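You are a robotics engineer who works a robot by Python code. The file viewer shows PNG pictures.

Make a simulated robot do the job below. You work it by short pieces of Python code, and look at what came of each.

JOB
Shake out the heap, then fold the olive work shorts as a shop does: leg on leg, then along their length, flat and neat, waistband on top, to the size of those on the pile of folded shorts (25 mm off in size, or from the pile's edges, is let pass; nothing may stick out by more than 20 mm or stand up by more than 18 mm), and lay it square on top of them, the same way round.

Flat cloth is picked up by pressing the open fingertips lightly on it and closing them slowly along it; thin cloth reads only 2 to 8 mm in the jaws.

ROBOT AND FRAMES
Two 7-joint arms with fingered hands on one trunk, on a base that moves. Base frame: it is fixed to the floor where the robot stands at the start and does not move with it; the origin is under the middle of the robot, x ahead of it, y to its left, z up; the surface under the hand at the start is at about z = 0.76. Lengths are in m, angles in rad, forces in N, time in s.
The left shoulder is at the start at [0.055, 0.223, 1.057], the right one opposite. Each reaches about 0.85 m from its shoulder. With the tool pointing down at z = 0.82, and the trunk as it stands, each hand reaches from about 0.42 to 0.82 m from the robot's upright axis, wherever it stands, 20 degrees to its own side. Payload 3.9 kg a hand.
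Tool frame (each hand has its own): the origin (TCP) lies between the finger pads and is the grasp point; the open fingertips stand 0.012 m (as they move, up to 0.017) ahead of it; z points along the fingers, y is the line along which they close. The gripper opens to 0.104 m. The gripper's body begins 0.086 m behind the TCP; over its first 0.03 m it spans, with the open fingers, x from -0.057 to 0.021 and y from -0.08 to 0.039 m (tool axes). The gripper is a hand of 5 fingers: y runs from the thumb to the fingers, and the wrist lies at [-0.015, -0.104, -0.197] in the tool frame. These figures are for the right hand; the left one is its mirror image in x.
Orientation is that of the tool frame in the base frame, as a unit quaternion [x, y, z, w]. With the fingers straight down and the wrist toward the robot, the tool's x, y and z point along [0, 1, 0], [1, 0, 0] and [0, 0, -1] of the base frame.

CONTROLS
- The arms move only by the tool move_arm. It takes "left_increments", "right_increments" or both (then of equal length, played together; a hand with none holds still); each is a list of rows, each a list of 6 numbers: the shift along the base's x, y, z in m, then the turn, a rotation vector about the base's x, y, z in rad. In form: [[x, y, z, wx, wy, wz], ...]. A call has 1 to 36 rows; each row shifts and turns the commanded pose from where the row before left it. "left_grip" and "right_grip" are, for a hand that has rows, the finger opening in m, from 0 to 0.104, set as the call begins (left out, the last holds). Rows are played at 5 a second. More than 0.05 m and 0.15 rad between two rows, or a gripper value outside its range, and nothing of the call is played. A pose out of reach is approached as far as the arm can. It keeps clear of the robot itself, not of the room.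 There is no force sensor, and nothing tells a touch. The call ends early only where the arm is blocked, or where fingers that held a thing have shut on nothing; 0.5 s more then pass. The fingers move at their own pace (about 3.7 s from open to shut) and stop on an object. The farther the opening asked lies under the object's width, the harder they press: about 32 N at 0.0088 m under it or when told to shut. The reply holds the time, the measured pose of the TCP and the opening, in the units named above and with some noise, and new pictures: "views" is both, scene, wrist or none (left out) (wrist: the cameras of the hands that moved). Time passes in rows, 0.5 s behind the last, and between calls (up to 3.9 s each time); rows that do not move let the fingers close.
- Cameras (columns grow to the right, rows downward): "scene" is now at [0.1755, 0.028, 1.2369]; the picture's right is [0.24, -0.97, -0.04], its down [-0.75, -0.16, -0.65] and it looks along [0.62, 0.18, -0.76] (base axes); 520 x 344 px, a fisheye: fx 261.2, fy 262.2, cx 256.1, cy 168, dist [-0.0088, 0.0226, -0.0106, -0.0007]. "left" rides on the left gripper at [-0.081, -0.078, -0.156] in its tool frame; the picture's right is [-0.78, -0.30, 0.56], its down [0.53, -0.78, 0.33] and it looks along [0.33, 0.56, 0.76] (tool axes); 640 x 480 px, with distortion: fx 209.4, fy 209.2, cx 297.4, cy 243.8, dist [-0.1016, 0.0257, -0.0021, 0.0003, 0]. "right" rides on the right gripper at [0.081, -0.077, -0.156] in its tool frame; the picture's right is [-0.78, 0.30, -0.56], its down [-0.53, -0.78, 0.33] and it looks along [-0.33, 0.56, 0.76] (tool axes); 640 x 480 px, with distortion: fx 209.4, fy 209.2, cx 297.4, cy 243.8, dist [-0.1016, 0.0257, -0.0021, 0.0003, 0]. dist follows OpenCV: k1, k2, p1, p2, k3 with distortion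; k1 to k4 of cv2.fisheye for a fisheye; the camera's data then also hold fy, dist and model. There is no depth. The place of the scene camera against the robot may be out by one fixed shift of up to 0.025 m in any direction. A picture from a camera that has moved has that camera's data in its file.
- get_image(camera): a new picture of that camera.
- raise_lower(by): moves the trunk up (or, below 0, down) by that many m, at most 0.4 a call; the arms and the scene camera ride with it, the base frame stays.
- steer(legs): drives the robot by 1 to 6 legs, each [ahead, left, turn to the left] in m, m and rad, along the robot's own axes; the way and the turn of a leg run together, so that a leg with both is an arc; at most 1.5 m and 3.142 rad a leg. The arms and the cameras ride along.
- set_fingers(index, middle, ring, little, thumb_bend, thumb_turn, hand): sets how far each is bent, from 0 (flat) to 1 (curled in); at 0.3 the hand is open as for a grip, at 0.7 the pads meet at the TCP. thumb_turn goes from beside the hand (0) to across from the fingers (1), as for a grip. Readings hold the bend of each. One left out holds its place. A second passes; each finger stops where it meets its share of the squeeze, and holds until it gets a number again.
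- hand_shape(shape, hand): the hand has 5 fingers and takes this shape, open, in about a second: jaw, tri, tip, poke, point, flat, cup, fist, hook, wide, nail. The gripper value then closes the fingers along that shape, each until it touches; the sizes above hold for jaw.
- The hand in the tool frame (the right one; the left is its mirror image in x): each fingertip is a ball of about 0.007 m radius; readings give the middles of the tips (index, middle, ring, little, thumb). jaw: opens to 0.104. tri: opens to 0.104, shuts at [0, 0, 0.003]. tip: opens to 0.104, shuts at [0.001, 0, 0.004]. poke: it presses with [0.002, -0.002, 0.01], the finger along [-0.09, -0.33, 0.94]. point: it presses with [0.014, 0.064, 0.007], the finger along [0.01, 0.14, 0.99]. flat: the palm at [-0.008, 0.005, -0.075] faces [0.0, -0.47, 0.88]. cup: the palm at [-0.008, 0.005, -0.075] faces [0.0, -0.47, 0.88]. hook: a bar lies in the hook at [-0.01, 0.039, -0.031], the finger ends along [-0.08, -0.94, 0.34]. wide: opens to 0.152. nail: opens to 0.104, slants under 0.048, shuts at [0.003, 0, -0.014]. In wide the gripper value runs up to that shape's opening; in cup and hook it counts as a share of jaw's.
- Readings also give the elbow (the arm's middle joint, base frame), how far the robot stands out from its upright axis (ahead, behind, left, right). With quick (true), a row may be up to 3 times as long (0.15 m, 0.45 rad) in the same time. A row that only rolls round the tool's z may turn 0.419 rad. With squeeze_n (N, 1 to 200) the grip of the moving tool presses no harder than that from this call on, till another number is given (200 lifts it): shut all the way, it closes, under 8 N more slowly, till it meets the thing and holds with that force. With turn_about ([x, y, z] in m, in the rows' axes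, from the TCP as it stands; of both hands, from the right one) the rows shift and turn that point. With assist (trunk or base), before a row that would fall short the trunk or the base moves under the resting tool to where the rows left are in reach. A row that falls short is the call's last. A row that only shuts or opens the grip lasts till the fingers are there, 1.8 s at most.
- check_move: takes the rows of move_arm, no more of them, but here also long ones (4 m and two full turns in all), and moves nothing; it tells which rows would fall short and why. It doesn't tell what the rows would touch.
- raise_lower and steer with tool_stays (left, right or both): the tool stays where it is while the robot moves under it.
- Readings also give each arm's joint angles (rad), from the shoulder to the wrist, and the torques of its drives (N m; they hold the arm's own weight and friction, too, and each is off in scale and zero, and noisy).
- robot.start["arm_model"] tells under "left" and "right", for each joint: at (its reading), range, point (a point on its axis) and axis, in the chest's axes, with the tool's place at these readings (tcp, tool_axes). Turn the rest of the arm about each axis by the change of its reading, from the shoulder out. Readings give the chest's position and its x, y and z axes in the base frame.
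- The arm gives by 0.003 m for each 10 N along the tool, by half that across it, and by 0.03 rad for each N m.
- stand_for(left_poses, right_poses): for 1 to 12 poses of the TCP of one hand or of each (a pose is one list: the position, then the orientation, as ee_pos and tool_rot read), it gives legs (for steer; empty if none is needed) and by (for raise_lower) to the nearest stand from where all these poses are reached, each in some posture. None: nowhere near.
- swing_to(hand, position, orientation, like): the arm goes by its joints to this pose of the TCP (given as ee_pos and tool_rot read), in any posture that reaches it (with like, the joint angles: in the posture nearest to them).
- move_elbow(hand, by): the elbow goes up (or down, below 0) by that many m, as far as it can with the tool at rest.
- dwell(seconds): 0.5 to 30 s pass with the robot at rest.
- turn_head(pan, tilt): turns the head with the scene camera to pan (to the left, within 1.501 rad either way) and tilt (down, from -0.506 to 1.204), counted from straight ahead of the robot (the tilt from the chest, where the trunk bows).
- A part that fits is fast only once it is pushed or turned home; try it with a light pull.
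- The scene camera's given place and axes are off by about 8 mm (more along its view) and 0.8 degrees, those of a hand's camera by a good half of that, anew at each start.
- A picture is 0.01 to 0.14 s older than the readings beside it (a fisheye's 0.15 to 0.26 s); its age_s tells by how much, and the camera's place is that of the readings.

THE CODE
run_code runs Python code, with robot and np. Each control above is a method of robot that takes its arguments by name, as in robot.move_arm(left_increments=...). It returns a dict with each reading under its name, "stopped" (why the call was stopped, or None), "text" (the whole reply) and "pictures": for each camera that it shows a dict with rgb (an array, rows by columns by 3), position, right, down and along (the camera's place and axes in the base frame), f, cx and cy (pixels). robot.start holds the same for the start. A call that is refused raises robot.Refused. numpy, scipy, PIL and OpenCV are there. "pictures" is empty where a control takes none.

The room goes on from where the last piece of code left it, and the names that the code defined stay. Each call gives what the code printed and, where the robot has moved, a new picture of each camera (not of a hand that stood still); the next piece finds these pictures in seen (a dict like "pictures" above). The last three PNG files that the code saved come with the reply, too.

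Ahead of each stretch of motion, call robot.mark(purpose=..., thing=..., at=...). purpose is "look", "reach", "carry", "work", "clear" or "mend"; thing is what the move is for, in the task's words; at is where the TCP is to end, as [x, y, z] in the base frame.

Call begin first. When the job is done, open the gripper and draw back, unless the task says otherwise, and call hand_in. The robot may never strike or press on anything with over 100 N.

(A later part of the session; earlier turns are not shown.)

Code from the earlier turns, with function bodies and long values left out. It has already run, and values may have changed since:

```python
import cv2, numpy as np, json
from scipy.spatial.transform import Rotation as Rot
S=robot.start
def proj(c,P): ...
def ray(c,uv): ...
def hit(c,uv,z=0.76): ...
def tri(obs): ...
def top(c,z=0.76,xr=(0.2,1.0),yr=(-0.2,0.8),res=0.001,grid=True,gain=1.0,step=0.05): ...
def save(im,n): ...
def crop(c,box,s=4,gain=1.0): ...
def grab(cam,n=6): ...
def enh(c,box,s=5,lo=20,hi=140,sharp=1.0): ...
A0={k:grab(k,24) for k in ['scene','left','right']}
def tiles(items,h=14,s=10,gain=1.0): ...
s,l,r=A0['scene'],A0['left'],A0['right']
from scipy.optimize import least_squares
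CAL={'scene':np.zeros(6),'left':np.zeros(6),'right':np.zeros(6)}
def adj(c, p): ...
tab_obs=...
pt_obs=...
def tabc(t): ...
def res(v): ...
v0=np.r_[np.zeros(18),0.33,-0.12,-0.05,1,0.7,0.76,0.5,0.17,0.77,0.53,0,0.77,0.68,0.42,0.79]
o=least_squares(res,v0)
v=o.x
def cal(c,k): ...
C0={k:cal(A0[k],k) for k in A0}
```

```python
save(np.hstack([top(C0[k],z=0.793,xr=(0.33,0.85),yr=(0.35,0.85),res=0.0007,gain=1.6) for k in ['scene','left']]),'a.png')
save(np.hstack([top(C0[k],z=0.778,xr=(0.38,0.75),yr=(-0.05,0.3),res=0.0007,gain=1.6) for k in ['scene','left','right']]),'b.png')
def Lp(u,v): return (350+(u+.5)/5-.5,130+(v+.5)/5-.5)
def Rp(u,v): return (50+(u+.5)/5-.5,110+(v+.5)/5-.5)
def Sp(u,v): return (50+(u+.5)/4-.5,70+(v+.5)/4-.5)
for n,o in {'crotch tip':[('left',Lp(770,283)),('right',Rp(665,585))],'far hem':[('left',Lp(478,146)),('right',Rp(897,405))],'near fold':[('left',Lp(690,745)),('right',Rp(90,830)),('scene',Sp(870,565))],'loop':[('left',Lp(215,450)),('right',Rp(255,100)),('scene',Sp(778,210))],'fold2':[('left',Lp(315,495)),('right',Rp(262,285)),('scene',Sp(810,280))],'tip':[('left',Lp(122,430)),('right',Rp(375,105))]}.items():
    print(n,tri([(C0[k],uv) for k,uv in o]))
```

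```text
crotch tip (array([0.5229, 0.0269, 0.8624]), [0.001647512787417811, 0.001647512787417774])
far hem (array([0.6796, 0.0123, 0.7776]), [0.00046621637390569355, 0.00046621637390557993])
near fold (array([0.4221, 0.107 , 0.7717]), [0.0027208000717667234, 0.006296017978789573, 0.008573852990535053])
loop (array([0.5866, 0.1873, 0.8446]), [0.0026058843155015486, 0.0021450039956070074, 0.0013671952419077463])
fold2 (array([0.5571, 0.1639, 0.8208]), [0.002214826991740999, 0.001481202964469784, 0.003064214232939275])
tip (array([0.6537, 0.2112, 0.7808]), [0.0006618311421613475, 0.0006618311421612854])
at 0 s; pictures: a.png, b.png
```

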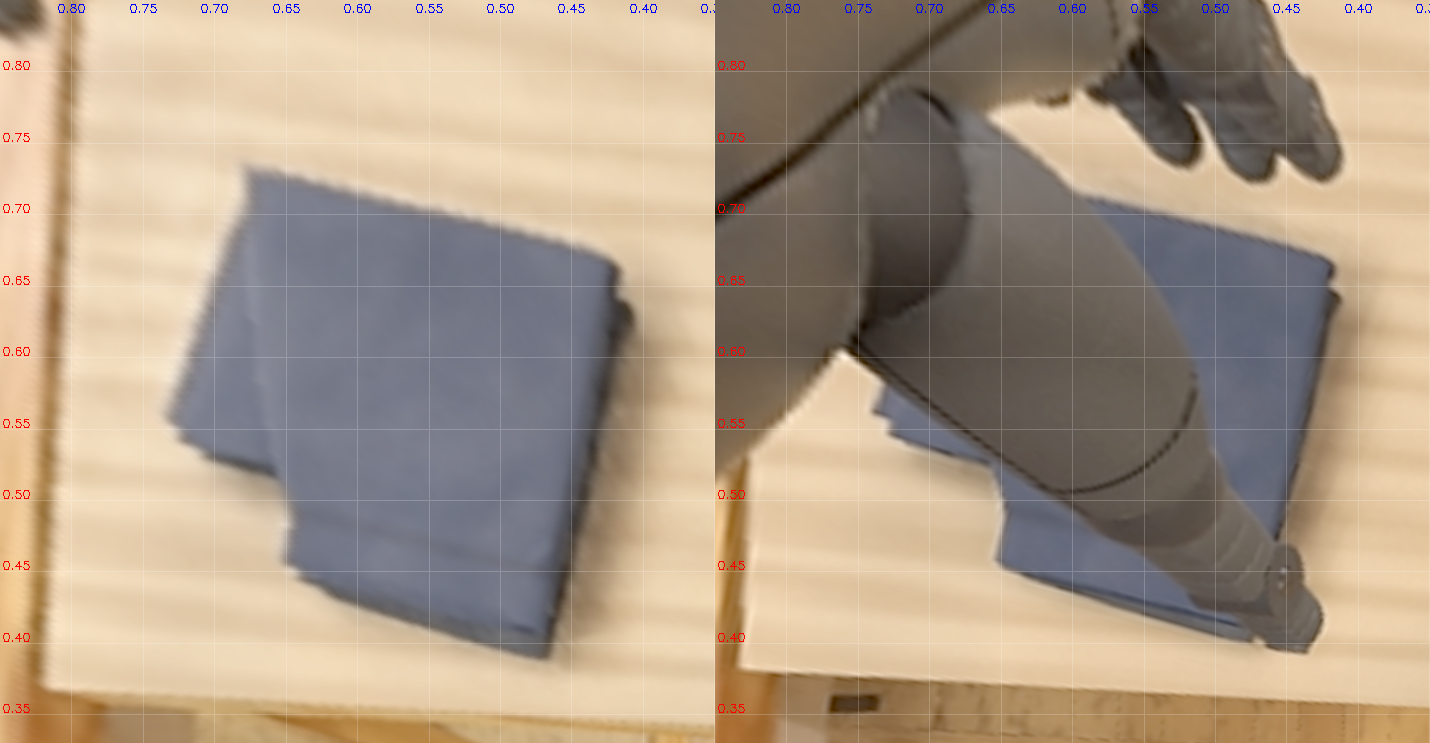

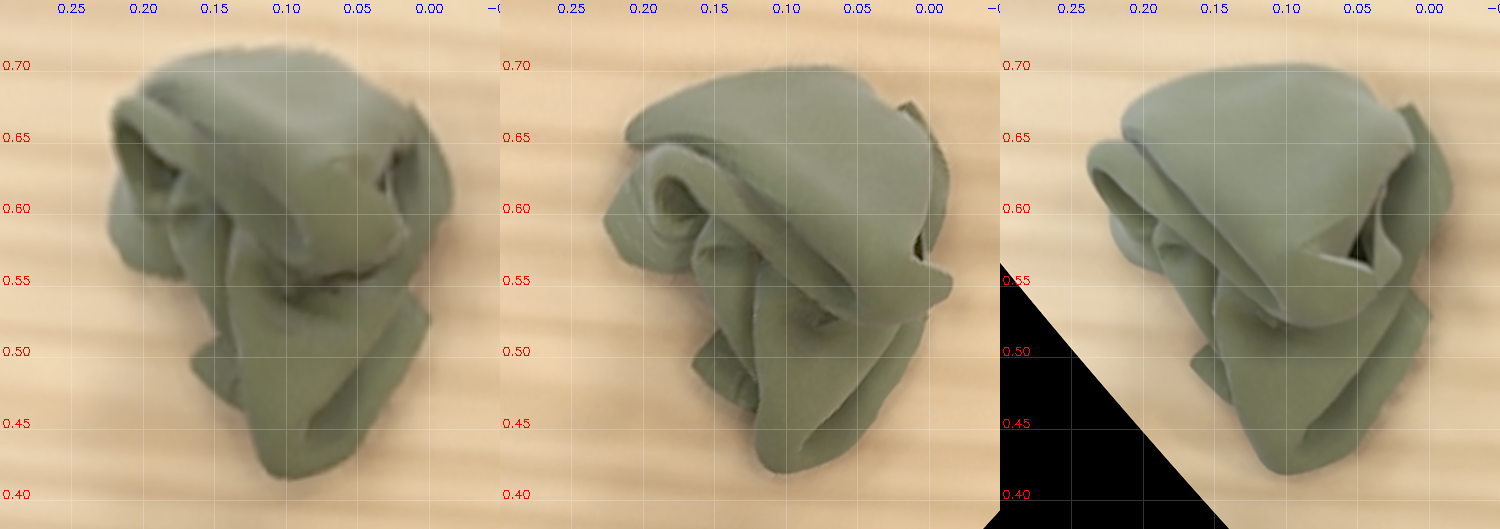

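```python
from scipy.spatial.transform import Slerp
from scipy.interpolate import CubicSpline, PchipInterpolator
R0=Rot.from_matrix(np.array([[0,1,0],[1,0,0],[0,0,-1]]).T)
def ori(yaw=0,pitch=0,roll=0):
    return Rot.from_euler('z',yaw,degrees=True)*Rot.from_euler('y',-pitch,degrees=True)*Rot.from_euler('x',roll,degrees=True)*R0
ST={'r':S}
def pose(h):
    r=ST['r']; return np.array(r[h+'_ee_pos']),Rot.from_quat(r[h+'_tool_rot'])
CMD={h:pose(h) for h in ['left','right']}
def ypr(R):
    e=(R*R0.inv()).as_euler('ZYX',degrees=True); return np.array([e[0],-e[1],e[2]])
def show(r=None,j=False):
    r=r or ST['r']
    print('t',r['time'],'stopped',r['stopped'],'base',r['robot x, y, heading'],'chest',r['chest position'])
    for h in ['left','right']:
        print(h,r[h+'_ee_pos'],ypr(Rot.from_quat(r[h+'_tool_rot'])).round(1),'w',r[h+'_gripper_width'],'err',((np.array(r[h+'_ee_pos'])-CMD[h][0])*1000).round(1))
        if j: print('   q',r[h+'_joint angles'],'tq',r[h+'_joint torques'],'elb',r[h+'_elbow'],'bend',r[h+'_bend'])
def dense(h,wps,start=None):
    p0,q0=start or CMD[h]
    Ps=[p0]+[np.array(w[0],float) for w in wps]; Qs=[q0]
    for w in wps: Qs.append(w[1] if len(w)>1 and w[1] is not None else Qs[-1])
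    t=np.arange(len(Ps)); u=np.linspace(0,t[-1],60*t[-1]+1)
    P=PchipInterpolator(t,np.array(Ps))(u) if len(Ps)>2 else np.array(Ps[0])+np.outer(u,Ps[1]-Ps[0])
    Q=Slerp(t,Rot.concatenate(Qs))(u)
    return u,P,Q
def plan(step=0.04,rstep=0.12,ease=True,n=None,start={},**H):
    D={h:dense(h,w,start.get(h)) for h,w in H.items()}
    cost=0
    for h,(u,P,Q) in D.items():
        c=np.maximum(np.linalg.norm(np.diff(P,axis=0),axis=1)/step,(Q[1:]*Q[:-1].inv()).magnitude()/rstep); cost=np.maximum(cost,c)
    sc=np.r_[0,np.cumsum(cost+1e-9)]; T=sc[-1]
    if n is None: n=max(2,int(np.ceil(T+(1.7 if ease else 0))))
    w=np.ones(n)
    if ease and n>=5: w[0]=w[-1]=0.4; w[1]=w[-2]=0.8
    elif ease and n>=3: w[0]=w[-1]=0.6
    ss=np.r_[0,np.cumsum(w)]/w.sum()*T
    out={}
    for h,(u,P,Q) in D.items():
        uu=np.clip(np.interp(ss,sc,u),0,u[-1])
        p=np.stack([np.interp(uu,u,P[:,i]) for i in range(3)],1); q=Slerp(u,Q)(uu)
        out[h]=np.hstack([np.diff(p,axis=0),(q[1:]*q[:-1].inv()).as_rotvec()])
    return out
def chk(rows):
    r=robot.check_move(**{h+'_increments':np.asarray(v).tolist() for h,v in rows.items()}); print(r['text']); return r
def play(rows,**kw):
    n=len(next(iter(rows.values())))
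    for i in range(0,n,36):
        part={h:np.asarray(v)[i:i+36] for h,v in rows.items()}
        r=robot.move_arm(**{h+'_increments':v.tolist() for h,v in part.items()},**kw); ST['r']=r
        for h,v in part.items():
            p,q=CMD[h]
            for row in v: p=p+row[:3]; q=Rot.from_rotvec(row[3:])*q
            CMD[h]=(p,q)
        if r['stopped']:
            print('STOPPED',r['stopped'])
            for h in rows: CMD[h]=pose(h)
            break
    return r
def sync():
    for h in CMD: CMD[h]=pose(h)
ZT=0.763
for yaw in (0,25,44):
    print(yaw); chk(plan(left=[((0.485,0.17,0.87),ori(yaw)),((0.485,0.15,0.775),)]))
```

```text
0
every row is in reach
left fingertips at the last pose, as now bent (base frame): [[0.542, 0.143, 0.773], [0.543, 0.16, 0.772], [0.544, 0.177, 0.777], [0.541, 0.192, 0.796], [0.425, 0.149, 0.774]]
25
every row is in reach
left fingertips at the last pose, as now bent (base frame): [[0.539, 0.168, 0.773], [0.533, 0.184, 0.773], [0.526, 0.2, 0.777], [0.517, 0.212, 0.796], [0.43, 0.124, 0.774]]
44
every row is in reach
left fingertips at the last pose, as now bent (base frame): [[0.53, 0.185, 0.774], [0.519, 0.198, 0.773], [0.508, 0.211, 0.777], [0.495, 0.219, 0.796], [0.441, 0.108, 0.774]]
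at 0 s; pictures: scene
```

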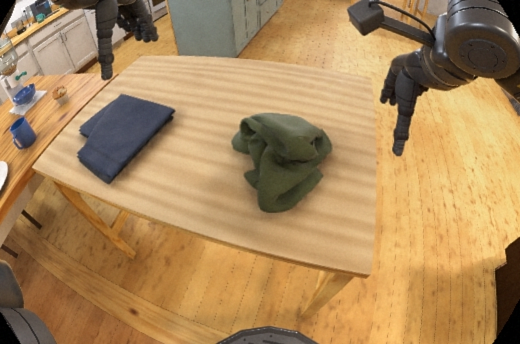

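```python
robot.mark(purpose='reach',thing='waistband corner of the olive shorts',at=[0.487,0.138,0.775])
r=play(plan(left=[((0.497,0.172,0.835),ori(38))]),left_grip=0.036)
show(j=True); print(r['left_fingertips'])
def G(k,n=4): return cal(grab(k,n),k)
def tips(h,r=None):
    r=r or ST['r']; return np.array(r[h+'_ee_pos'])+Rot.from_quat(r[h+'_tool_rot']).apply(np.array(r[h+'_fingertips']))
print(tips('left'))
C1={k:G(k) for k in ['scene','left','right']}
def draw(c,pts,im=None,box=None,s=1,col=(255,0,0)):
    im=np.ascontiguousarray(c['rgb'].copy() if im is None else im); x0,y0=(box[:2] if box else (0,0))
    for u,v in proj(c,np.array(pts).reshape(-1,3)):
        cv2.circle(im,(int((u-x0+.5)*s),int((v-y0+.5)*s)),3,col,-1)
    return im
def around(c,P,h=60,s=6,gain=1.7,pts=None):
    u,v=proj(c,np.array(P)).round().astype(int); H,W=c['rgb'].shape[:2]
    u=int(np.clip(u,h,W-h)); v=int(np.clip(v,h,H-h)); box=(u-h,v-h,u+h,v+h)
    im=crop(c,box,s,gain)
    if pts is not None: im=draw(c,pts,im,box,s)
    im=np.ascontiguousarray(im); cv2.putText(im,'%d,%d x%d'%(box[0],box[1],s),(3,14),0,0.5,(255,255,0),1)
    return im
pts=np.vstack([tips('left'),[[0.495,0.168,0.779]]])
save(np.hstack([around(C1['left'],(0.49,0.15,0.79),90,4,pts=pts),around(C1['right'],(0.49,0.15,0.8),45,8,pts=pts)]),'a.png')
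save(around(C1['scene'],(0.49,0.15,0.8),50,8,pts=pts),'b.png')
```

```text
t 3.0 stopped None base [-0.0016, 0.0008, -0.002] chest [0.0183, 0.0002, 1.0625]
left [0.496, 0.1704, 0.8367] [38.  -0.1 -0.1] w 0.0349 err [-1.  -1.6  1.7]
   q [1.648, 0.668, -1.546, 2.044, 0.909, -1.85, 1.951] tq [13.16, 1.25, 8.74, 0.46, -0.46, -0.32, -0.04] elb [0.324, 0.41, 1.035] bend [0.56, 0.56, 0.56, 0.56, 0.56, 1.0]
right [0.4843, -0.0894, 0.983] [ 0.2 -0.2 -0.1] w 0.1037 err [ 0.3 -1.1  0. ]
   q [1.878, 0.604, -1.312, 2.033, -1.951, 1.714, -1.794] tq [16.17, 0.52, 7.5, -1.75, -0.94, -0.18, -0.04] elb [0.332, -0.393, 1.103] bend [0.3, 0.3, 0.3, 0.3, 0.3, 0.97]
[[-0.0052, 0.0242, 0.0044], [0.0115, 0.0245, 0.0045], [0.0267, 0.0241, -0.0002], [0.0421, 0.0287, -0.0124], [0.0002, -0.026, 0.0027]]
[[0.5183 0.1812 0.8323]
 [0.5082 0.1945 0.8321]
 [0.4985 0.2063 0.8368]
 [0.4927 0.2213 0.849 ]
 [0.4754 0.1545 0.834 ]]
at 3 s; pictures: scene, left, a.png, b.png
```

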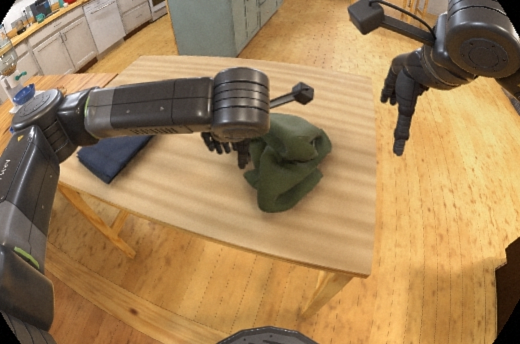

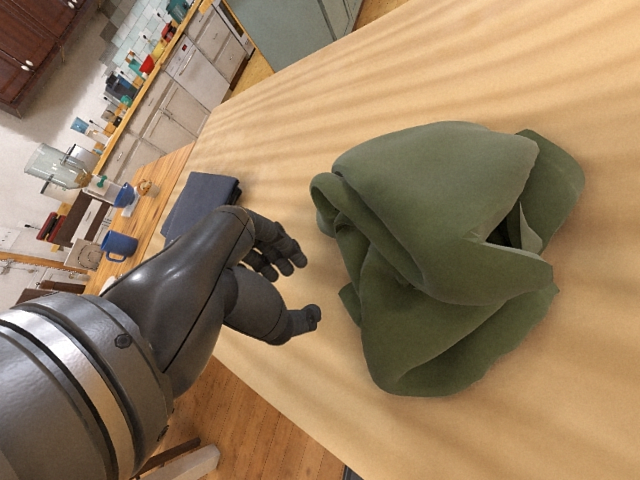

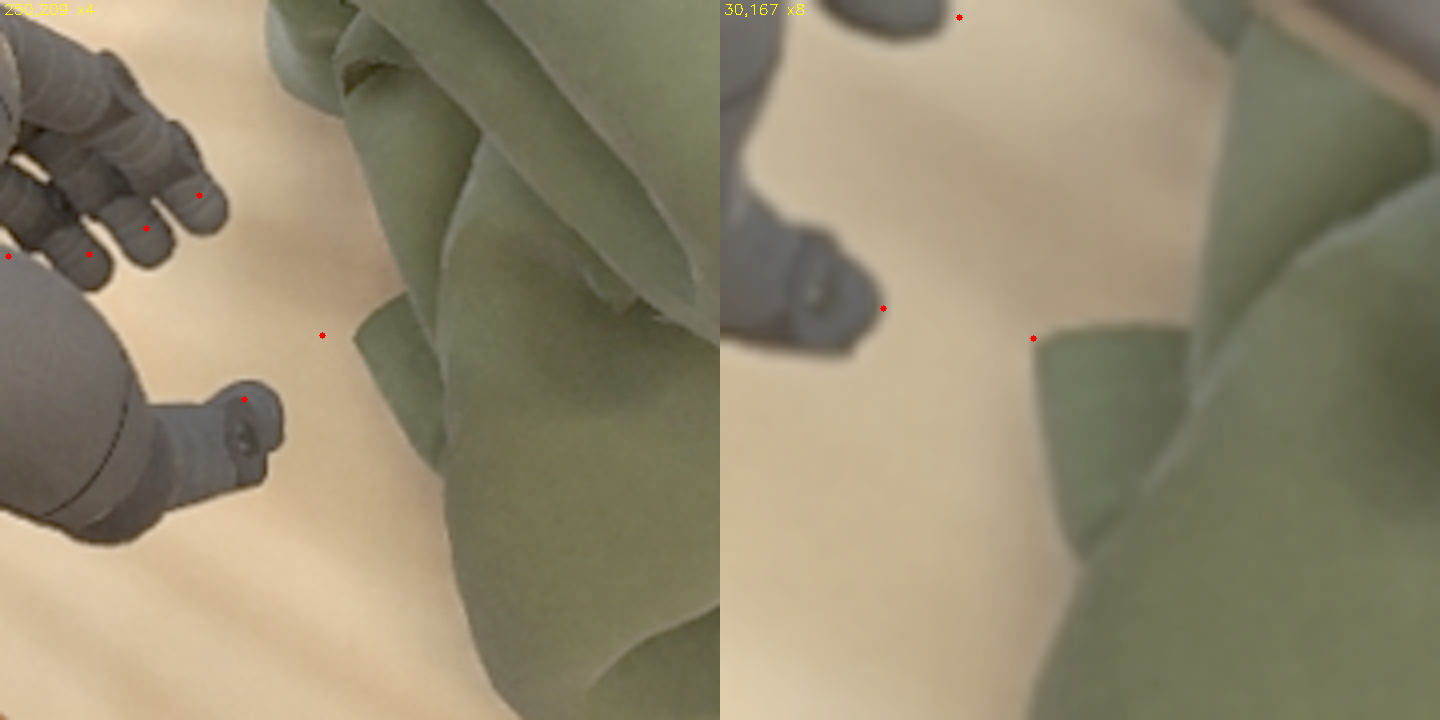

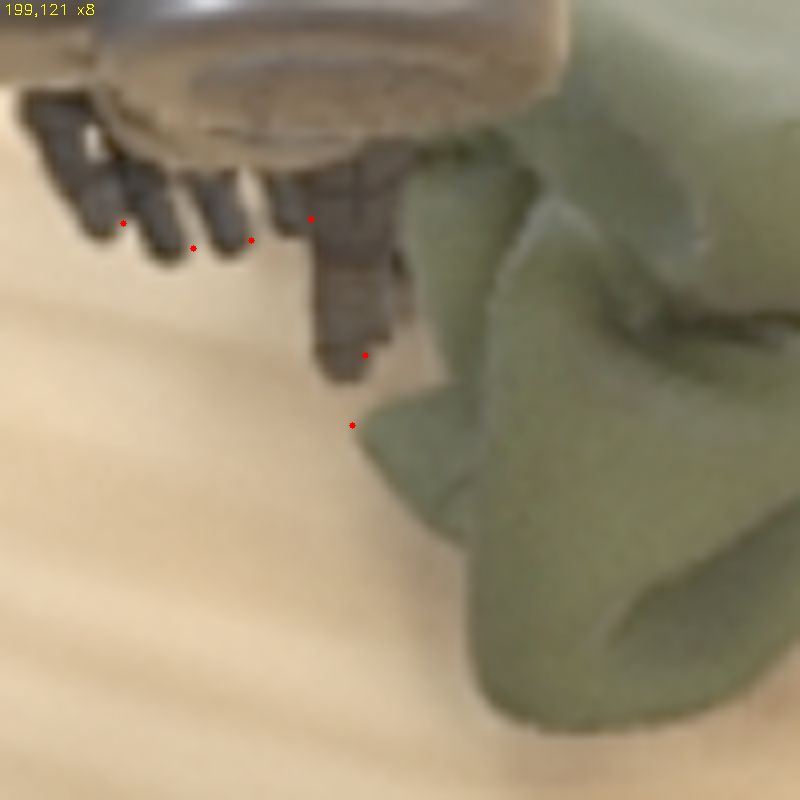

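```python
A1={k:grab(k,6) for k in ['scene','left','right']}
l1=A1['left']; r0=A0['right']; l0=A0['left']; s0=A0['scene']
save(tiles([(l1,(214,107)),(l1,(528,129)),(l1,(559,290)),(l1,(338,293)),(l1,(238,178)),(l1,(191,171)),(l1,(300,260)),(l1,(313,310)),
(r0,(229,191)),(l0,(445,159)),(s0,(121,94)),(s0,(322,129)),(r0,(261,351)),(r0,(303,226)),(s0,(398,150)),(s0,(106,75))],gain=1.4),'a.png')
print(proj(C0['right'],tips('right',S)),proj(C0['scene'],tips('right',S)),proj(C0['scene'],tips('left',S)),proj(C0['left'],tips('left',S)),sep='\n')
```

```text
[[304.8088 229.0054]
 [316.0935 236.1872]
 [329.9815 244.4151]
 [351.996  246.812 ]
 [270.2491 346.9115]]
[[385.6593 101.2468]
 [393.998  103.0355]
 [404.0318 103.6036]
 [415.2475  96.6435]
 [400.0766 150.7335]]
[[157.3866  37.8541]
 [149.6717  38.0246]
 [141.5547  36.7269]
 [130.5766  28.3919]
 [110.9721  73.8766]]
[[290.3773 231.0712]
 [277.8824 238.4622]
 [264.4158 245.0897]
 [242.0546 249.3479]
 [324.2561 348.2992]]
at 3 s; pictures: a.png
```

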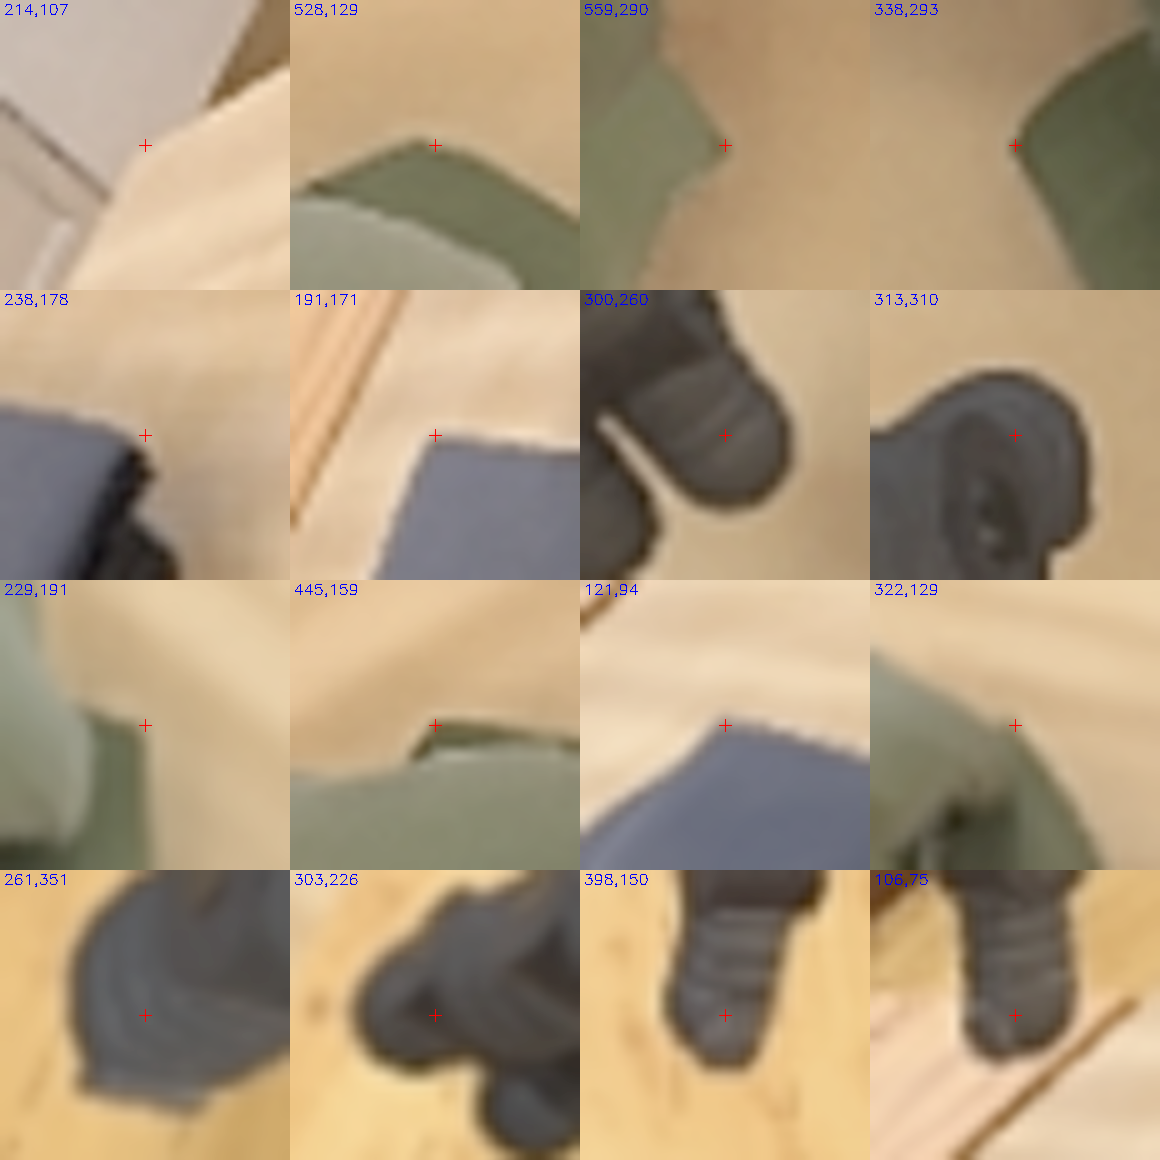

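```python
s1=A1['scene']; r1=A1['right']
TAB=[('scene',s0,0,(370,274.3)),('right',r0,0,(192.8,412)),('scene',s0,1,(31.2,166.7)),('left',l0,1,(214.8,409)),('scene',s0,2,(370.8,78)),('right',r0,2,(322.3,158.3)),('left',l0,2,(420.8,66.6)),('scene',s0,3,(140.8,55.3)),('left',l1,3,(213.3,107.3))]
PTS=[[('scene',s0,(243.2,174)),('right',r0,(69.8,209.2)),('left',l0,(432.3,261)),('left',l1,(337.7,293))],
[('scene',s0,(322.8,175.6)),('right',r0,(194.2,254.3)),('left',l1,(559.6,290.3))],
[('scene',s0,(174.6,109.9)),('left',l0,(302.5,253.3)),('left',l1,(237.5,178.7))],
[('right',r0,(228.8,191)),('left',l0,(445,158.5)),('left',l1,(526.3,128.2)),('scene',s0,(321.5,129))],
[('scene',s0,(121,93.3)),('left',l1,(190.3,171))]]
tl=tips('left'); tr0=tips('right',S); tl0=tips('left',S)
KN=[('left',l1,tl[0],(300.2,261),1.5),('left',l1,tl[1],(286.5,268.8),1.5),('left',l1,tl[2],(271,274.8),1.5),('left',l1,tl[4],(312.5,310.5),2),
('right',r1,tl[4],(45.5,204.6),1.5),('scene',s1,tl[4],(241.4,165.1),1),('scene',s1,tl[1],(227.3,149.6),1),('scene',s1,tl[2],(219.5,150.9),1),('scene',s1,tl[3],(211.4,147.8),1),
('scene',s0,tr0[4],(397.8,151),1),('scene',s0,tl0[4],(105,75.3),1.5),('right',r0,tr0[0],(301,225.3),2)]
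KI={'scene':0,'left':1,'right':2}
def bundle(zprior=(0.76,0.005)):
    def res(v):
        cc=lambda k,c: adj(c,v[6*KI[k]:6*KI[k]+6])
        T=tabc(v[18:24]); R=[]
        for k,c,i,uv in TAB: R+=list((proj(cc(k,c),T[i])-uv)/0.7)
        for j,o in enumerate(PTS):
            for k,c,uv in o: R+=list((proj(cc(k,c),v[24+3*j:27+3*j])-uv)/0.8)
        for k,c,P,uv,sg in KN: R+=list((proj(cc(k,c),P)-uv)/sg)
        R+=list(v[0:3]/0.016)+list(v[3:6]/0.012)+list(v[6:9]/0.004)+list(v[9:12]/0.007)+list(v[12:15]/0.004)+list(v[15:18]/0.007)+[(v[23]-zprior[0])/zprior[1]]
        return np.array(R)
    v0=np.r_[np.zeros(18),0.33,-0.12,-0.05,1,0.7,0.76,np.concatenate([tri([(c,uv) for k,c,uv in o])[0] for o in PTS])]
    o=least_squares(res,v0,loss='soft_l1'); v=o.x
    print(v[:18].reshape(3,6)); print(v[18:24]); print(v[24:].reshape(-1,3)); print(o.fun.round(1))
    print(np.sqrt(np.diag(np.linalg.inv(o.jac.T@o.jac)))[18:24]); print(np.array(tabc(v[18:24])))
    for k,i in KI.items(): CAL[k]=v[6*i:6*i+6]
    return v
v=bundle()
```

```text
[[-0.0074  0.017   0.0114 -0.0103 -0.003   0.0045]
 [-0.0041 -0.0017  0.002   0.0007  0.0006 -0.0076]
 [ 0.0036  0.0041  0.0049 -0.0041  0.0112  0.0079]]
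[ 0.3278 -0.121  -0.0594  0.9943  0.6972  0.7618]
[[ 0.4991  0.1644  0.773 ]
 [ 0.5339 -0.0076  0.7698]
 [ 0.6724  0.4156  0.7881]
 [ 0.6871  0.0062  0.7693]
 [ 0.7388  0.6738  0.7899]]
[-0.2  0.5 -0.  -0.5 -0.2 -0.1  0.4  0.2  0.2 -0.6  0.2  0.4  0.1 -0.1 -0.  -0.2 -0.2 -0.  -0.4  0.4  0.6  0.3  0.2 -0.4 -1.  -0.1  0.  -0.2 -0.
  0.2 -0.  -0.   0.2 -0.1 -0.2 -0.  -0.   0.2  0.3  0.2  0.2  0.6 -0.1 -0.2 -0.1 -0.2  0.   0.1 -0.  -0.1  0.  -0.5  0.3 -0.2  1.   0.2 -0.4  0.8
 -2.4 -0.9  0.1 -0.3 -0.1  0.9  0.6  0.6 -0.1  0.6 -0.3 -0.7  1.4 -0.7  0.2  0.8 -0.5  1.1  0.7 -0.9 -0.2  0.4 -1.  -0.4  0.5  0.1  0.1 -1.1  0.9
  1.   1.2 -0.6  1.6  1.1  0.4]
[0.002  0.0018 0.0046 0.0068 0.0045 0.0029]
[[ 0.3278 -0.121   0.7618]
 [ 0.3868  0.8716  0.7618]
 [ 1.0238 -0.1624  0.7618]
 [ 1.0828  0.8302  0.7618]]
at 3 s; pictures: none, as the robot has not moved
```

```python
r=play(plan(step=0.015,left=[((0.489,0.156,0.795),ori(40)),((0.489,0.138,0.783),),((0.489,0.137,0.7735),)]))
show(j=True); print(tips('left'))
def look(P,pts=None,cams=('left','right','scene'),hs={'left':80,'right':60,'scene':40},n=3,size=480):
    global CC
    CC={k:G(k,n) for k in cams}
    return np.hstack([cv2.resize(around(CC[k],P,hs[k],int(np.ceil(size/2/hs[k])),pts=pts),(size,size)) for k in cams])
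save(look((0.49,0.14,0.78),hs={'left':80,'right':40,'scene':30}),'a.png')
```

```text
t 4.7 stopped None base [-0.0016, 0.0008, -0.002] chest [0.0183, 0.0001, 1.0625]
left [0.4885, 0.1356, 0.7753] [39.8 -0.   0. ] w 0.0349 err [-0.5 -1.4  1.8]
   q [1.522, 0.548, -1.606, 1.983, 0.792, -1.85, 2.077] tq [12.11, 0.88, 7.58, 0.67, -0.45, -0.21, -0.01] elb [0.339, 0.377, 0.996] bend [0.56, 0.56, 0.56, 0.56, 0.56, 1.0]
right [0.4843, -0.0894, 0.983] [ 0.2 -0.2 -0.1] w 0.1037 err [ 0.3 -1.1  0. ]
   q [1.878, 0.604, -1.312, 2.033, -1.951, 1.714, -1.794] tq [16.14, 0.44, 7.43, -1.93, -0.98, -0.2, -0.07] elb [0.332, -0.393, 1.103] bend [0.3, 0.3, 0.3, 0.3, 0.3, 0.97]
[[0.5104 0.1471 0.7709]
 [0.4999 0.1601 0.7708]
 [0.4899 0.1715 0.7755]
 [0.4836 0.1863 0.7877]
 [0.4691 0.1202 0.7726]]
at 5 s; pictures: scene, left, a.png
```

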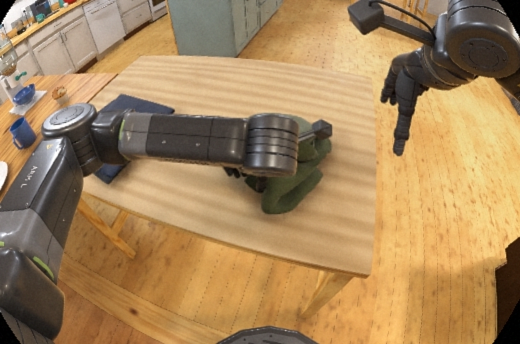

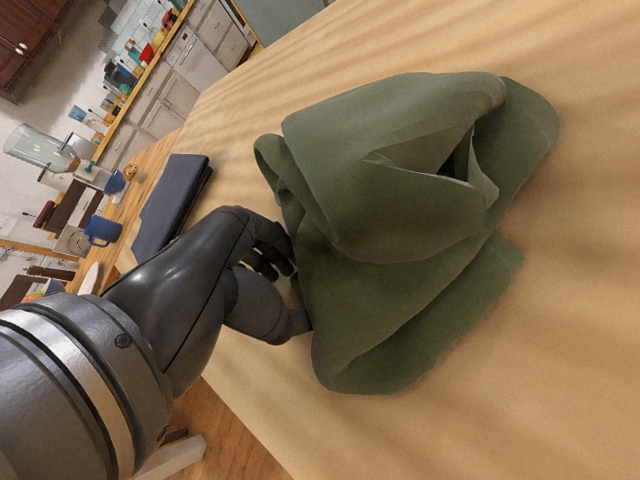

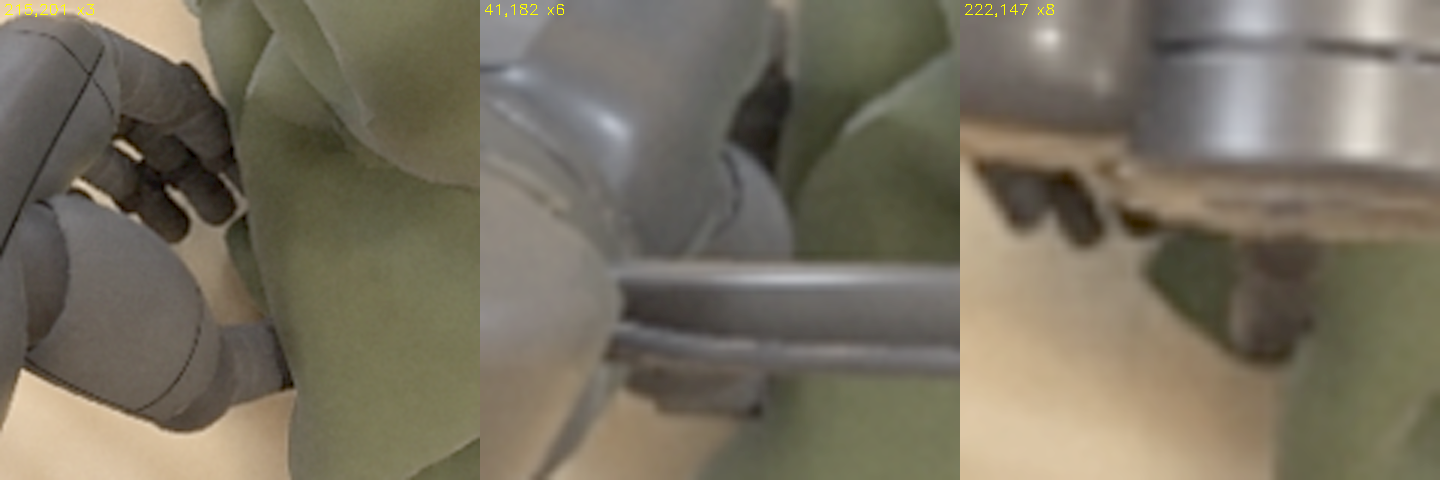

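```python
CC={k:G(k,12) for k in ('left','scene')}
save(np.hstack([enh(CC['left'],(260,240,340,350),8,0,90,0.5),enh(CC['scene'],(230,155,280,210),16,0,110,0.5)]),'a.png')
print(tri([(CC['left'],(290.3,278)),(CC['scene'],(245.0,181))]))
print(hit(CC['left'],[(290.3,278),(296,271),(302,304)],0.77),hit(CC['scene'],[(245,181),(250,175.5),(258,191)],0.77))
```

```text
(array([0.4915, 0.1584, 0.7619]), [0.0014433788323466293, 0.0014433788323466954])
[[0.4918 0.1537 0.77  ]
 [0.4997 0.1494 0.77  ]
 [0.4721 0.1327 0.77  ]] [[0.4845 0.1551 0.77  ]
 [0.5012 0.1483 0.77  ]
 [0.4651 0.1217 0.77  ]]
at 5 s; pictures: a.png
```

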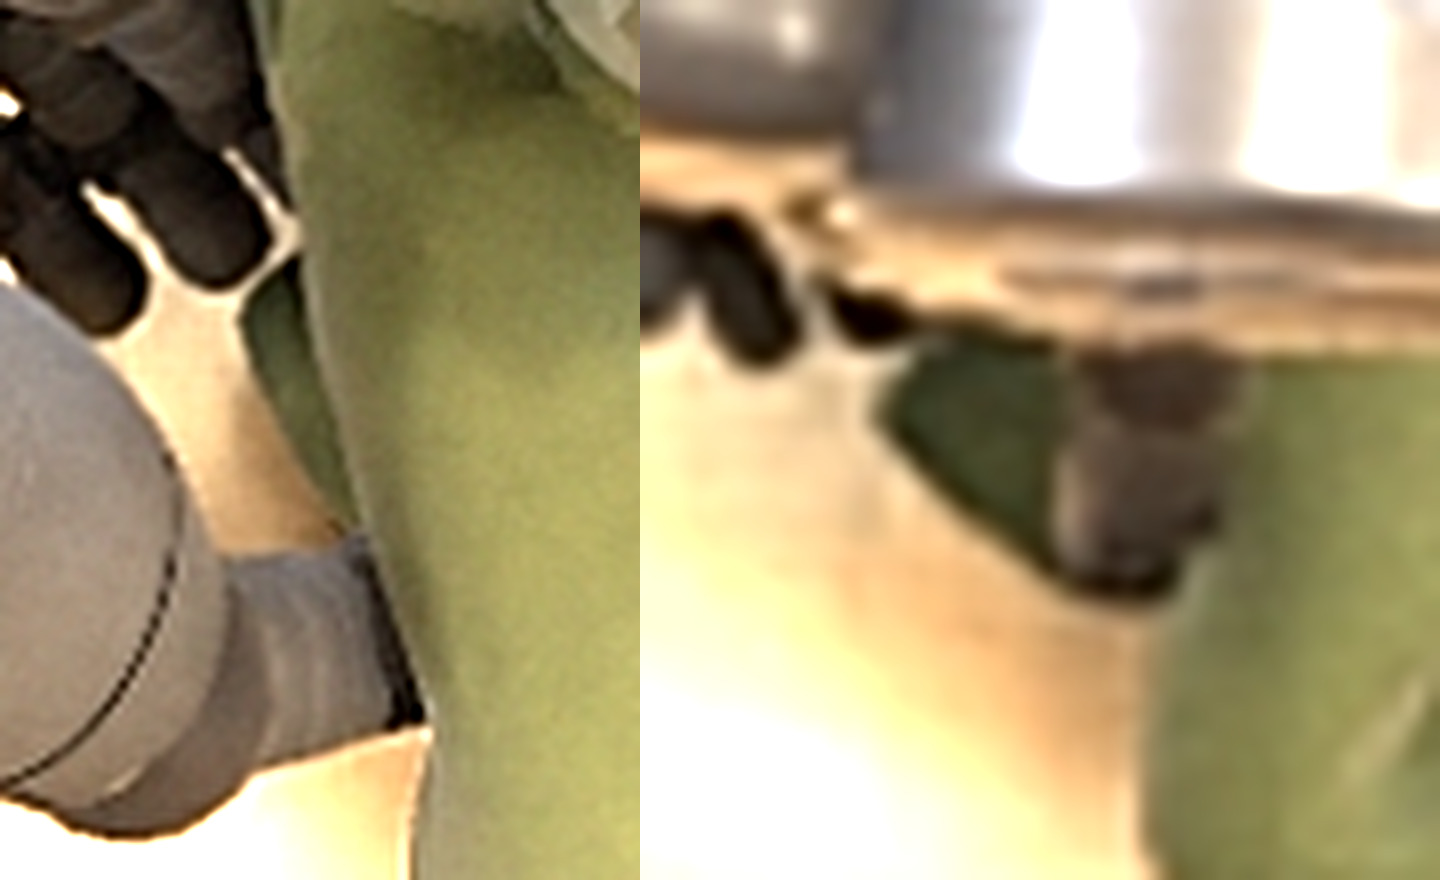

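```python
r=play(plan(step=0.006,left=[((0.490,0.133,0.780),),((0.4915,0.127,0.777),),((0.4915,0.126,0.7705),)]))
show(j=True); print(tips('left'))
CC={k:G(k,8) for k in ('left','scene')}
save(np.hstack([enh(CC['left'],(260,240,340,350),8,0,90,0.5),enh(CC['scene'],(230,155,280,210),16,0,110,0.5)]),'a.png')
```

```text
t 6.4 stopped None base [-0.0016, 0.0008, -0.002] chest [0.0178, -0.0001, 1.0625]
left [0.4908, 0.1251, 0.7742] [39.8  0.  -0.1] w 0.0358 err [-0.7 -0.9  3.7]
   q [1.531, 0.515, -1.618, 1.957, 0.799, -1.848, 2.089] tq [10.77, -0.39, 6.75, 0.46, -0.27, 0.09, -0.06] elb [0.344, 0.367, 0.997] bend [0.56, 0.56, 0.56, 0.56, 0.55, 1.0]
right [0.4841, -0.0896, 0.9829] [ 0.2 -0.2 -0.1] w 0.1037 err [ 0.1 -1.3 -0.1]
   q [1.878, 0.604, -1.312, 2.033, -1.951, 1.714, -1.794] tq [15.95, 0.35, 7.4, -2.11, -0.97, -0.23, -0.09] elb [0.332, -0.393, 1.103] bend [0.3, 0.3, 0.3, 0.3, 0.3, 0.97]
[[0.5127 0.1366 0.7698]
 [0.5023 0.1496 0.7697]
 [0.4922 0.161  0.7744]
 [0.4858 0.1758 0.7865]
 [0.4702 0.1096 0.7709]]
at 7 s; pictures: scene, left, a.png
```

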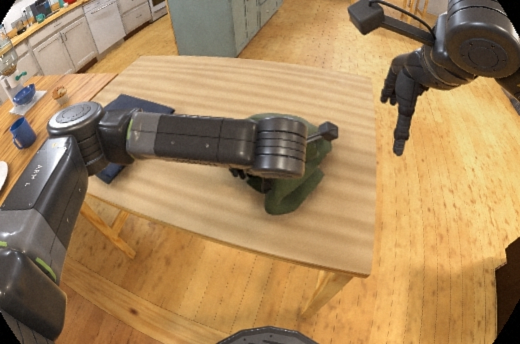

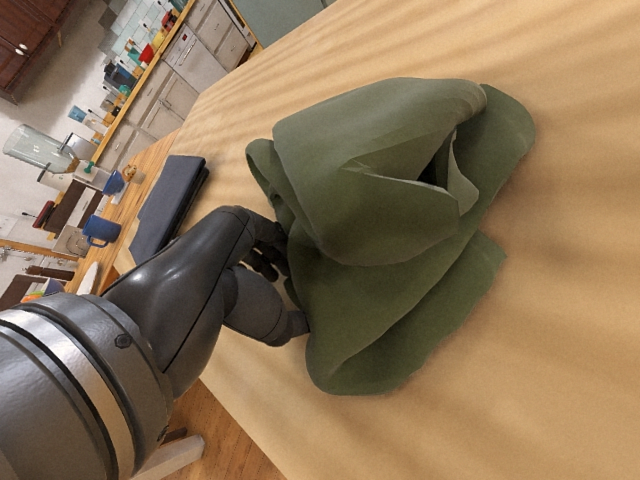

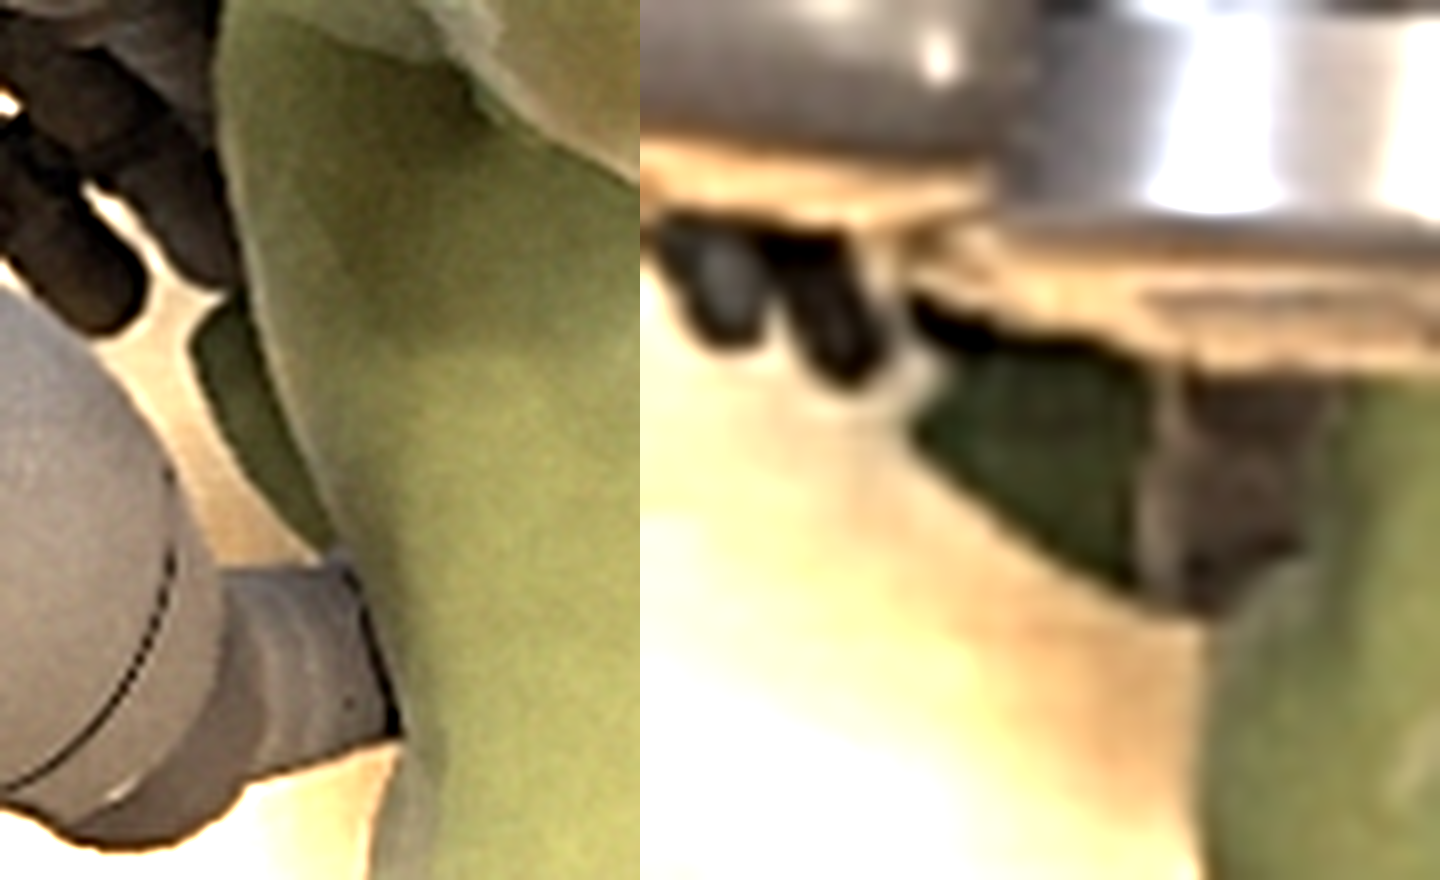

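```python
Z=lambda n: np.zeros((n,6))
r=play({'left':Z(6)},left_grip=0.0)
show(j=True); print(r['left_fingertips'])
CC={k:G(k,8) for k in ('left','scene')}
save(np.hstack([enh(CC['left'],(260,240,340,350),8,0,90,0.5),enh(CC['scene'],(230,155,280,210),16,0,110,0.5)]),'a.png')
```

```text
t 9.5 stopped None base [-0.0016, 0.0008, -0.002] chest [0.0175, -0.0003, 1.0624]
left [0.491, 0.1242, 0.7754] [39.8  0.1 -0.2] w 0.0 err [-0.5 -1.8  4.9]
   q [1.532, 0.513, -1.616, 1.957, 0.801, -1.85, 2.089] tq [10.51, 1.05, 5.45, 0.07, -0.1, -0.05, -0.04] elb [0.345, 0.366, 0.998] bend [0.67, 0.71, 0.72, 0.72, 0.7, 1.0]
right [0.4837, -0.0894, 0.983] [ 0.2 -0.2 -0.1] w 0.1037 err [-0.3 -1.1  0. ]
   q [1.878, 0.602, -1.312, 2.033, -1.951, 1.714, -1.794] tq [16.4, 0.06, 7.43, -1.78, -0.97, -0.2, -0.08] elb [0.333, -0.393, 1.103] bend [0.3, 0.3, 0.3, 0.3, 0.3, 0.97]
[[-0.0066, 0.0067, 0.0048], [0.0103, 0.0036, 0.0037], [0.027, 0.0007, 0.0005], [0.0424, 0.0016, -0.0115], [-0.0014, -0.0085, 0.0043]]
at 10 s; pictures: scene, left, a.png
```

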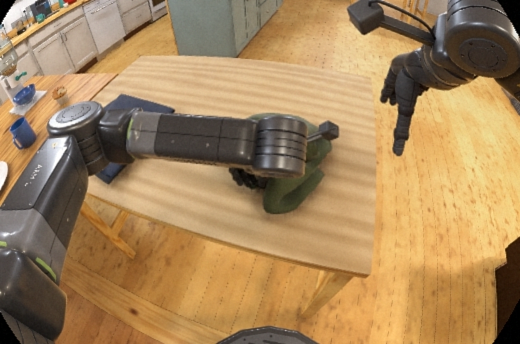

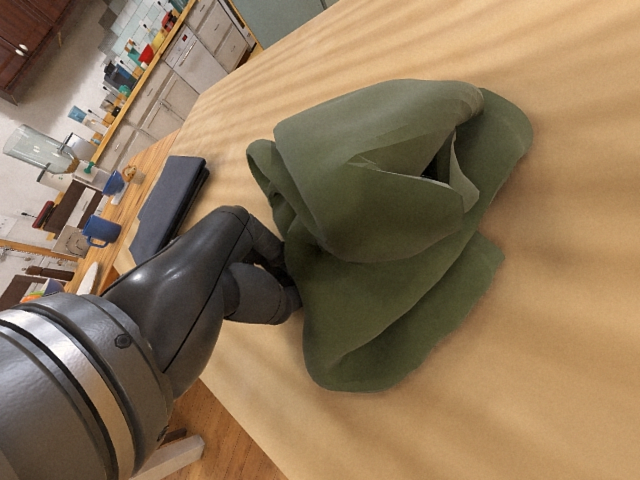

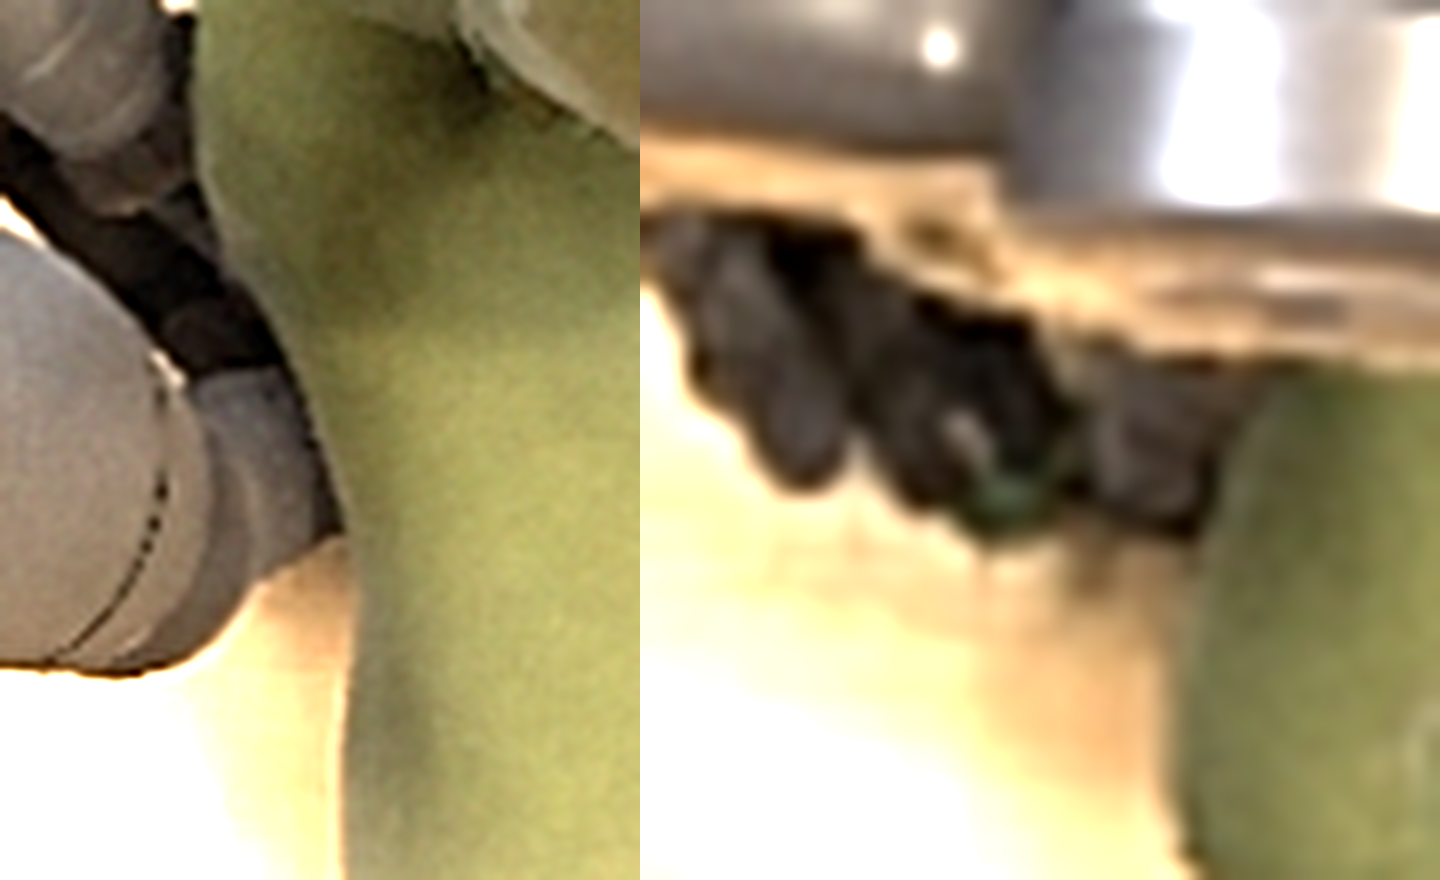

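```python
robot.mark(purpose='work',thing='olive shorts: lift by the waist corner to shake them out',at=[0.52,0.2,1.3])
r=play(plan(step=0.02,left=[((0.492,0.135,0.80),),((0.50,0.175,0.88),ori(25))]))
show(j=True); print(r['left_fingertips'])
save(look(pose('left')[0],hs={'left':80,'right':60,'scene':40}),'a.png')
```

```text
t 11.6 stopped None base [-0.0016, 0.0008, -0.002] chest [0.0184, 0.0003, 1.0624]
left [0.4994, 0.1735, 0.8814] [25.  -0.1  0.1] w 0.0 err [-0.6 -1.5  1.4]
   q [1.777, 0.75, -1.545, 2.093, 0.988, -1.724, 1.717] tq [11.98, 0.44, 8.95, -0.32, -0.56, -0.14, -0.04] elb [0.308, 0.432, 1.069] bend [0.66, 0.71, 0.72, 0.72, 0.7, 1.0]
right [0.4841, -0.0889, 0.9828] [ 0.2 -0.2 -0.1] w 0.1037 err [ 0.1 -0.6 -0.2]
   q [1.878, 0.604, -1.312, 2.035, -1.951, 1.716, -1.792] tq [16.64, 0.36, 7.41, -1.73, -0.96, -0.14, -0.04] elb [0.333, -0.393, 1.103] bend [0.3, 0.3, 0.3, 0.3, 0.3, 0.97]
[[-0.0066, 0.0067, 0.0048], [0.0111, 0.0033, 0.0039], [0.027, 0.0007, 0.0005], [0.0424, 0.0016, -0.0115], [-0.0014, -0.0085, 0.0043]]
at 12 s; pictures: scene, left, a.png
```

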